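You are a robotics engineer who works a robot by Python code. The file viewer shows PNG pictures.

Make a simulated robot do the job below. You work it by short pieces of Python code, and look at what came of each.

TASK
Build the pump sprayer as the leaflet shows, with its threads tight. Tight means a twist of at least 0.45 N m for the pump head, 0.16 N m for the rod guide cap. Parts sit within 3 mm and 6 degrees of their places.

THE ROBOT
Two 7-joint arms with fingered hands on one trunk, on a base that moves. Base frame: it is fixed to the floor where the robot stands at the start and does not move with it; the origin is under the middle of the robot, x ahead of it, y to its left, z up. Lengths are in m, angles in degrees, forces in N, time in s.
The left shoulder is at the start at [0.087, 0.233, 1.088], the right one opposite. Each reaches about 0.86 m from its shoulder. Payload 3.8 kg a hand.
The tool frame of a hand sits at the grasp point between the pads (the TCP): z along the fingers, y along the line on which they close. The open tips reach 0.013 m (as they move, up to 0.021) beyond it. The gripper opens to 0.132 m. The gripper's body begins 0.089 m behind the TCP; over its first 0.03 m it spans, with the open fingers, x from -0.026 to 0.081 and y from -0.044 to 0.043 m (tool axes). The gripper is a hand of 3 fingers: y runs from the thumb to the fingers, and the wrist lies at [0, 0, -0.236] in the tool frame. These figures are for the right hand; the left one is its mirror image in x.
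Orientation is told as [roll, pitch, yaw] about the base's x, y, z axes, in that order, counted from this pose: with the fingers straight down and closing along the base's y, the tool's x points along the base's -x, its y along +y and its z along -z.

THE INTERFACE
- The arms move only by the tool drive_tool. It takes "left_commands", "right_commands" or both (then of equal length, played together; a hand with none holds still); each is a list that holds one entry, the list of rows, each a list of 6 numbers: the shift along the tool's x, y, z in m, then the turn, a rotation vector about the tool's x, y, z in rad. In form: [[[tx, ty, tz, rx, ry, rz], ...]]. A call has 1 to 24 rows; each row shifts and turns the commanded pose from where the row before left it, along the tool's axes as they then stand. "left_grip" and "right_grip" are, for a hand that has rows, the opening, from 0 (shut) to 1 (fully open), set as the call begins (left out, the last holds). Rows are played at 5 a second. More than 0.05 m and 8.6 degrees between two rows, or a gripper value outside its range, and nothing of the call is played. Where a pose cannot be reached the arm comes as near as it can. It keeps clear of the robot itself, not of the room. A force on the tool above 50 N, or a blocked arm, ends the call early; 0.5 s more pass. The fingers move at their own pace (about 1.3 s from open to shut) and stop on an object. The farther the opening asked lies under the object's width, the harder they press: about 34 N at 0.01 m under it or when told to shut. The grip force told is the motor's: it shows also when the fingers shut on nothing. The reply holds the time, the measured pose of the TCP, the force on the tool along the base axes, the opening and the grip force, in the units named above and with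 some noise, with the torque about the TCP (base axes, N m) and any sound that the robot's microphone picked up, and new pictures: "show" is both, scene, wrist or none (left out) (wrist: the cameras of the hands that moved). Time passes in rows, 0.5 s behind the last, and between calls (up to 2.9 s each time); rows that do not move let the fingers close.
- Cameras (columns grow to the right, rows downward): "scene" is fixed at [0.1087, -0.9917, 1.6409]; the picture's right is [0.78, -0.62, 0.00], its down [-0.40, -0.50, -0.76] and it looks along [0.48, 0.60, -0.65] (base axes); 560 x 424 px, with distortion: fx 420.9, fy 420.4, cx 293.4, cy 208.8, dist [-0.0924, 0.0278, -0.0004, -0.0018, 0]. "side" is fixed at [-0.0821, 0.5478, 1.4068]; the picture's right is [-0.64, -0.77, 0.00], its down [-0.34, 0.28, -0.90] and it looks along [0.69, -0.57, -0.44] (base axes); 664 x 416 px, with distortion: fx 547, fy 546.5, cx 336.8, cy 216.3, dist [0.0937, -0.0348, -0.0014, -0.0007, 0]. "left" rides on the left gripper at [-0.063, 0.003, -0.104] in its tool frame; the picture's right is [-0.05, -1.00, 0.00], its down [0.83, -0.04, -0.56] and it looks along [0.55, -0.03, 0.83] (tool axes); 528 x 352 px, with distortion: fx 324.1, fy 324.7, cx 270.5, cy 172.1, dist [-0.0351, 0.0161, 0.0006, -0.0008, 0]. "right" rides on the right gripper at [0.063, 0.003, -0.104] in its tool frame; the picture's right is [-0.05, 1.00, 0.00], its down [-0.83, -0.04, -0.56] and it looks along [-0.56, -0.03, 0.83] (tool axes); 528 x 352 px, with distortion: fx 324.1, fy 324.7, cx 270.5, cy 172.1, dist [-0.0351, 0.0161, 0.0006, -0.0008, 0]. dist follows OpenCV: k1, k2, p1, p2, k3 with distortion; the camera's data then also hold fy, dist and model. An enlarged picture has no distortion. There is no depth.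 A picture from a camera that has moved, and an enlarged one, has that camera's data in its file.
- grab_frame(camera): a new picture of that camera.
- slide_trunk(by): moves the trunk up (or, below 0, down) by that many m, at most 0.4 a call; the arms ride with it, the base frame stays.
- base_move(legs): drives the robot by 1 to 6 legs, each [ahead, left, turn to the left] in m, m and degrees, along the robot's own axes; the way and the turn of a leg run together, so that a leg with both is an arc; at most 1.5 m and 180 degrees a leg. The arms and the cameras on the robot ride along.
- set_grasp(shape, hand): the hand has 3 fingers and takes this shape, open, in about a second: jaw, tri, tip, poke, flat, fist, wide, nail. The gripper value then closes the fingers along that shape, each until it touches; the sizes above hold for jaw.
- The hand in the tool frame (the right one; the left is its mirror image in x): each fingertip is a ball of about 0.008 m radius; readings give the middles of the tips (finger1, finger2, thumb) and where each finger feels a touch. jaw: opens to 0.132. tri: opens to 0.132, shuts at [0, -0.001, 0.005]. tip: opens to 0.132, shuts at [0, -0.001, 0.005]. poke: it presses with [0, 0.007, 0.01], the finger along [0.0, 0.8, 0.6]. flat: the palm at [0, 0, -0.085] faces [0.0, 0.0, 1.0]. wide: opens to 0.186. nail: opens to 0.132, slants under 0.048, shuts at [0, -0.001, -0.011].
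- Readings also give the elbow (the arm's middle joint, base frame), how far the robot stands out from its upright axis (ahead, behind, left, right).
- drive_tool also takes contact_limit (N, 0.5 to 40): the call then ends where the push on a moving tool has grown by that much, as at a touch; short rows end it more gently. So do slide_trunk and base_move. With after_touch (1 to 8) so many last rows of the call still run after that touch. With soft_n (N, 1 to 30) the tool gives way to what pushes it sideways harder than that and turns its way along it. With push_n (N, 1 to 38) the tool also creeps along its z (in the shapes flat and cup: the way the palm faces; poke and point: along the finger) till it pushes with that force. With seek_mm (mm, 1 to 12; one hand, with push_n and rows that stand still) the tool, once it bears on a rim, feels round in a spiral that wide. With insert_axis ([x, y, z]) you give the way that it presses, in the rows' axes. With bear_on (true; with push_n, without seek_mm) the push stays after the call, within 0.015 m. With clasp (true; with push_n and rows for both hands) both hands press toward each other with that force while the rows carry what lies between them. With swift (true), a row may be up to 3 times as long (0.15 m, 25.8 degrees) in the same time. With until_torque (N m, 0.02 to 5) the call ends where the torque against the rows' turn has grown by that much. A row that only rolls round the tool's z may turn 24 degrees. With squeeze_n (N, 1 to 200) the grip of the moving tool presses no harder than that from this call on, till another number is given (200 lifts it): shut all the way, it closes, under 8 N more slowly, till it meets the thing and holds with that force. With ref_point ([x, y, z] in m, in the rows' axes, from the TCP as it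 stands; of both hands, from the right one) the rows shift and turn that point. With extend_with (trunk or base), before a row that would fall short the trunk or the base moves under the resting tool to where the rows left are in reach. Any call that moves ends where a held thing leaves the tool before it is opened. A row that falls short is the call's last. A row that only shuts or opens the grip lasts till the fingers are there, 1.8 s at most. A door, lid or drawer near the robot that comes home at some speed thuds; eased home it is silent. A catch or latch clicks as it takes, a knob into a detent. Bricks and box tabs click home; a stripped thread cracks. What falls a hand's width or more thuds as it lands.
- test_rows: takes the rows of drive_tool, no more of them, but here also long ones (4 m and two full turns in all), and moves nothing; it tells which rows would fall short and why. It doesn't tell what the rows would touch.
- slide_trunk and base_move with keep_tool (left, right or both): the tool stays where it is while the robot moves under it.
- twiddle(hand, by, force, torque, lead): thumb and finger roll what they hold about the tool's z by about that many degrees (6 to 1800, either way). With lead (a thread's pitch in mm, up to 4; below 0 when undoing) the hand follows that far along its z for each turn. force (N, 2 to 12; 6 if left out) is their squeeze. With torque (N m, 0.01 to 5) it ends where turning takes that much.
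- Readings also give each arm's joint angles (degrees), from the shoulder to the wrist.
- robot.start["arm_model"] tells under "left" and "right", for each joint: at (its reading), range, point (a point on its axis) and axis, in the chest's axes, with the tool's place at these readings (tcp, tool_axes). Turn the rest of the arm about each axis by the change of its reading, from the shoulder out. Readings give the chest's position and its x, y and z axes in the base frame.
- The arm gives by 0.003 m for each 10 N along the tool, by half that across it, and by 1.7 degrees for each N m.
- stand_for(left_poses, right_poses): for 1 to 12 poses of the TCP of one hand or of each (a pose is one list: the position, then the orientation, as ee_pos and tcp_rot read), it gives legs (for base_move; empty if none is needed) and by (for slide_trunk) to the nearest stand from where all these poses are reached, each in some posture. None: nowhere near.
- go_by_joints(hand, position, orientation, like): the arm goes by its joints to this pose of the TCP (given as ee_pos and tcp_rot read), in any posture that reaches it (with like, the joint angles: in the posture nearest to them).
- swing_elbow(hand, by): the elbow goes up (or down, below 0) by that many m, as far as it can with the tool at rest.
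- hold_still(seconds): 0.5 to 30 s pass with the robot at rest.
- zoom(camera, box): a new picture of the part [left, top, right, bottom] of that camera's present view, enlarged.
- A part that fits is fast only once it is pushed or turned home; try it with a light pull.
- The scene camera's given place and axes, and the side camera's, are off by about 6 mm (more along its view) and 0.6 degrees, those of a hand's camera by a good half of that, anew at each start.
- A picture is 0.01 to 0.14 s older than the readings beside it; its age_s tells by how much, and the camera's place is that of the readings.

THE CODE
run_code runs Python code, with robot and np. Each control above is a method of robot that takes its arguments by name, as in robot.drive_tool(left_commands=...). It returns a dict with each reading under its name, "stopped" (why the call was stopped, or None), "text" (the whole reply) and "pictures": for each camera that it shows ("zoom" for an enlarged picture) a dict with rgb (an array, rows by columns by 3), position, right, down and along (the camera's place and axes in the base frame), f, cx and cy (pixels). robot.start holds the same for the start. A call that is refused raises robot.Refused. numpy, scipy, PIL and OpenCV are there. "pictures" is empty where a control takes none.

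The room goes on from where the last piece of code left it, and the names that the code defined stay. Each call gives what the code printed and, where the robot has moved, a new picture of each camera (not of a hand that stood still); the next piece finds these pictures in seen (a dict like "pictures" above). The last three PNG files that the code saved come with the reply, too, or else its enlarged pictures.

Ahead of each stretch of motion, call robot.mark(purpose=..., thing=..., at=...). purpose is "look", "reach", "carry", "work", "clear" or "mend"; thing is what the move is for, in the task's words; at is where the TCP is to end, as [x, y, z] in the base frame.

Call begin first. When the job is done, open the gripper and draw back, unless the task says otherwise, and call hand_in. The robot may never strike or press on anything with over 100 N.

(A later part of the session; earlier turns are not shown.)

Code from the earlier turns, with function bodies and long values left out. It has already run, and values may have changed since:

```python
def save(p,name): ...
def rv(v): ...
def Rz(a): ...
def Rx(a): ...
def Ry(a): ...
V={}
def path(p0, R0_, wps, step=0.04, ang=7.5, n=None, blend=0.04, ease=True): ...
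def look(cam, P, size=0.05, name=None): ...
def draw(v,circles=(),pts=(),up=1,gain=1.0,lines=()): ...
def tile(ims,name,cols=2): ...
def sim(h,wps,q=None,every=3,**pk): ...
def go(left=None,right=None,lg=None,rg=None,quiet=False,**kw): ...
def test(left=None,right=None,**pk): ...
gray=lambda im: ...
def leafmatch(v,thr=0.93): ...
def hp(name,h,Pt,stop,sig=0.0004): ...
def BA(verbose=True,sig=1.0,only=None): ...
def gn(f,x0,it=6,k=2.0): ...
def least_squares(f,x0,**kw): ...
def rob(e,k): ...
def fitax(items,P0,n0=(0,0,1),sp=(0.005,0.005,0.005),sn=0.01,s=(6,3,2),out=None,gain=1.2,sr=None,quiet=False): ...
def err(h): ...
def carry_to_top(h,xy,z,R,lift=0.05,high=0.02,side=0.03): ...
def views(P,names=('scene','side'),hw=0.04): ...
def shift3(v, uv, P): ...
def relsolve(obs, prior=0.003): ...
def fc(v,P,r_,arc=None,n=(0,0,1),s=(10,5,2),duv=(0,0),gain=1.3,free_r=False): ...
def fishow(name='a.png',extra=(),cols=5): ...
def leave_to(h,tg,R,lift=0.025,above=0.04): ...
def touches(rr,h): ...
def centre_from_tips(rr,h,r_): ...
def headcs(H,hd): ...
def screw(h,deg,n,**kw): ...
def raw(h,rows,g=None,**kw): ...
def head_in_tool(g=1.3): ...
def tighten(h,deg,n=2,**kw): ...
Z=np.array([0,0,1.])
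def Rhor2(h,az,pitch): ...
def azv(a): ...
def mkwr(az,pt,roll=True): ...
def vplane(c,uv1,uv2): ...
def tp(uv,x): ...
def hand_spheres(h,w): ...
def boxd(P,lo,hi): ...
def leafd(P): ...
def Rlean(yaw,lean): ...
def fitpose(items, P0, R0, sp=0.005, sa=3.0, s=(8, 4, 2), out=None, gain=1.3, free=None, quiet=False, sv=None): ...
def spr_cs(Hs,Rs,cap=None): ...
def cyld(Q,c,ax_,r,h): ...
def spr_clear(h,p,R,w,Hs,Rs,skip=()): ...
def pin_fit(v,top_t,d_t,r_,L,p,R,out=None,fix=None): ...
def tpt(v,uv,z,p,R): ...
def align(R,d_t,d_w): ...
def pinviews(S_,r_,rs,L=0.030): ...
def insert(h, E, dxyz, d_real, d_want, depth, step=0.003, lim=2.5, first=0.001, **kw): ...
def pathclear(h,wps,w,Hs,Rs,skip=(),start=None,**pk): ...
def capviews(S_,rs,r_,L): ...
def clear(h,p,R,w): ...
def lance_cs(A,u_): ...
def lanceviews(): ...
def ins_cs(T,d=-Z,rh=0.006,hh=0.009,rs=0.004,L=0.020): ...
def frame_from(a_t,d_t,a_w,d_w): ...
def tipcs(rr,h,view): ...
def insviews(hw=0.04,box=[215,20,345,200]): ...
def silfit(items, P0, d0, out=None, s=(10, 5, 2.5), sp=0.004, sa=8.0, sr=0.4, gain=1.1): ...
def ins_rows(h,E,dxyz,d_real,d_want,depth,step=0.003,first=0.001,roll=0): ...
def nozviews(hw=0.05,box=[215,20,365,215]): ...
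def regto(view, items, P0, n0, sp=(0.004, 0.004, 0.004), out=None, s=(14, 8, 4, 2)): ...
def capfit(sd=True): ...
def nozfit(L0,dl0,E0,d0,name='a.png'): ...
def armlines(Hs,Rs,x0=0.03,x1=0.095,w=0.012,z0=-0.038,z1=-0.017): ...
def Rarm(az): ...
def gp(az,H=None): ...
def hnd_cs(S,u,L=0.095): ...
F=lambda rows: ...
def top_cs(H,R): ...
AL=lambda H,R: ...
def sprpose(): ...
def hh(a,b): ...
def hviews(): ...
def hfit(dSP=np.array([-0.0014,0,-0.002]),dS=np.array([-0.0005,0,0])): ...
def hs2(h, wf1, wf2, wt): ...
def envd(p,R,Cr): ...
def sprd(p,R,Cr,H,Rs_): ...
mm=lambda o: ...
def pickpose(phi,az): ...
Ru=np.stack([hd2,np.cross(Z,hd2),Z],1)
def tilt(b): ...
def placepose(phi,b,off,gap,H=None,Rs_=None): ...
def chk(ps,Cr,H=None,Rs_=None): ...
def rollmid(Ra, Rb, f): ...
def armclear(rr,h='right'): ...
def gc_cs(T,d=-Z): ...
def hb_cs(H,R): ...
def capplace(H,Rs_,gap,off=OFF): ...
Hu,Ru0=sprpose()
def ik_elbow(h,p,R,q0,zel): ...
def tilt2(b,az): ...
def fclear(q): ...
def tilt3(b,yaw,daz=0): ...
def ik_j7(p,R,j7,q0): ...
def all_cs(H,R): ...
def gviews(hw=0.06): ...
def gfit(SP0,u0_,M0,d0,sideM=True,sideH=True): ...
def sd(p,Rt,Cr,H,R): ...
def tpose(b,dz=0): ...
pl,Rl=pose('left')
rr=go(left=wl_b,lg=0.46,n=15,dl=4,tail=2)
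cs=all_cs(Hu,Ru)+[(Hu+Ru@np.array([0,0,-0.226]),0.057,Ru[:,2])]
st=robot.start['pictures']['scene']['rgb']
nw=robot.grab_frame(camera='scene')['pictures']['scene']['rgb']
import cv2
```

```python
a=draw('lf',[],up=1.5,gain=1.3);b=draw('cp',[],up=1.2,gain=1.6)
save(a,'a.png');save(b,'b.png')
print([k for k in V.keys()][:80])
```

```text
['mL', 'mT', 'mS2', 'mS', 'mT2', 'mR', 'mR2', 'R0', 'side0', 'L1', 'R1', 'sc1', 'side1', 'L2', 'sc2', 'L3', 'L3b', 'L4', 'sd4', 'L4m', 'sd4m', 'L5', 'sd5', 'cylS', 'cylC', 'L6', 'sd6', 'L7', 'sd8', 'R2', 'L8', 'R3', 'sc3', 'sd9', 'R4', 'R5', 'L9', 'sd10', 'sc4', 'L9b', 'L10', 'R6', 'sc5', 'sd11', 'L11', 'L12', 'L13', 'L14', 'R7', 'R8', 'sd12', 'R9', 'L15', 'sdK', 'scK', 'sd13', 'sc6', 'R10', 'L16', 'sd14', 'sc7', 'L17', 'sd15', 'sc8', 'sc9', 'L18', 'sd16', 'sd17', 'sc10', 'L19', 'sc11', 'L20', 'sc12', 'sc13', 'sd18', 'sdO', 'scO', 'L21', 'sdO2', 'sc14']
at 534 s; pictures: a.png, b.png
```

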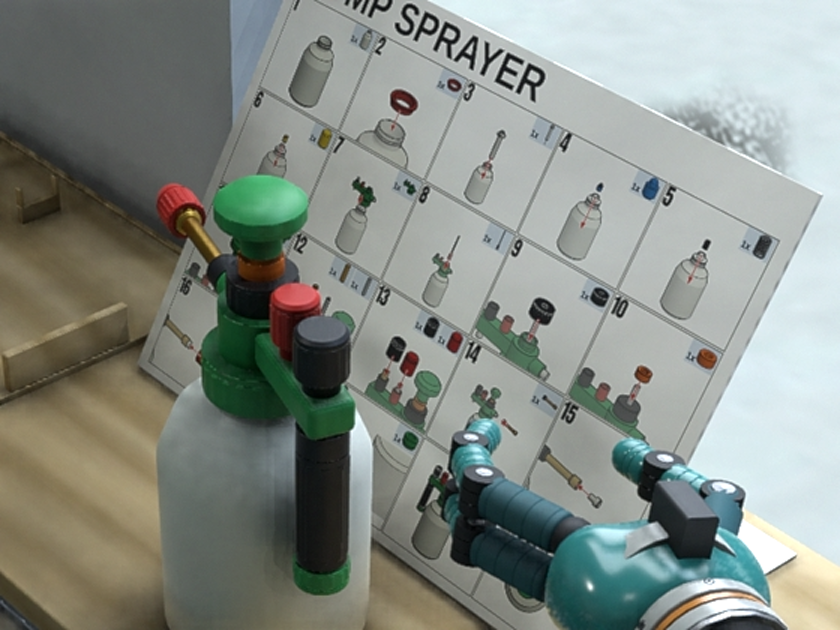

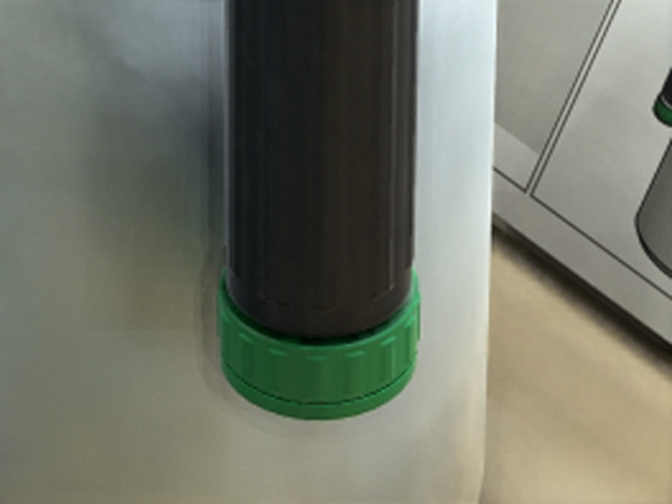

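Request:
hand_in()

```text
Handed in.
```

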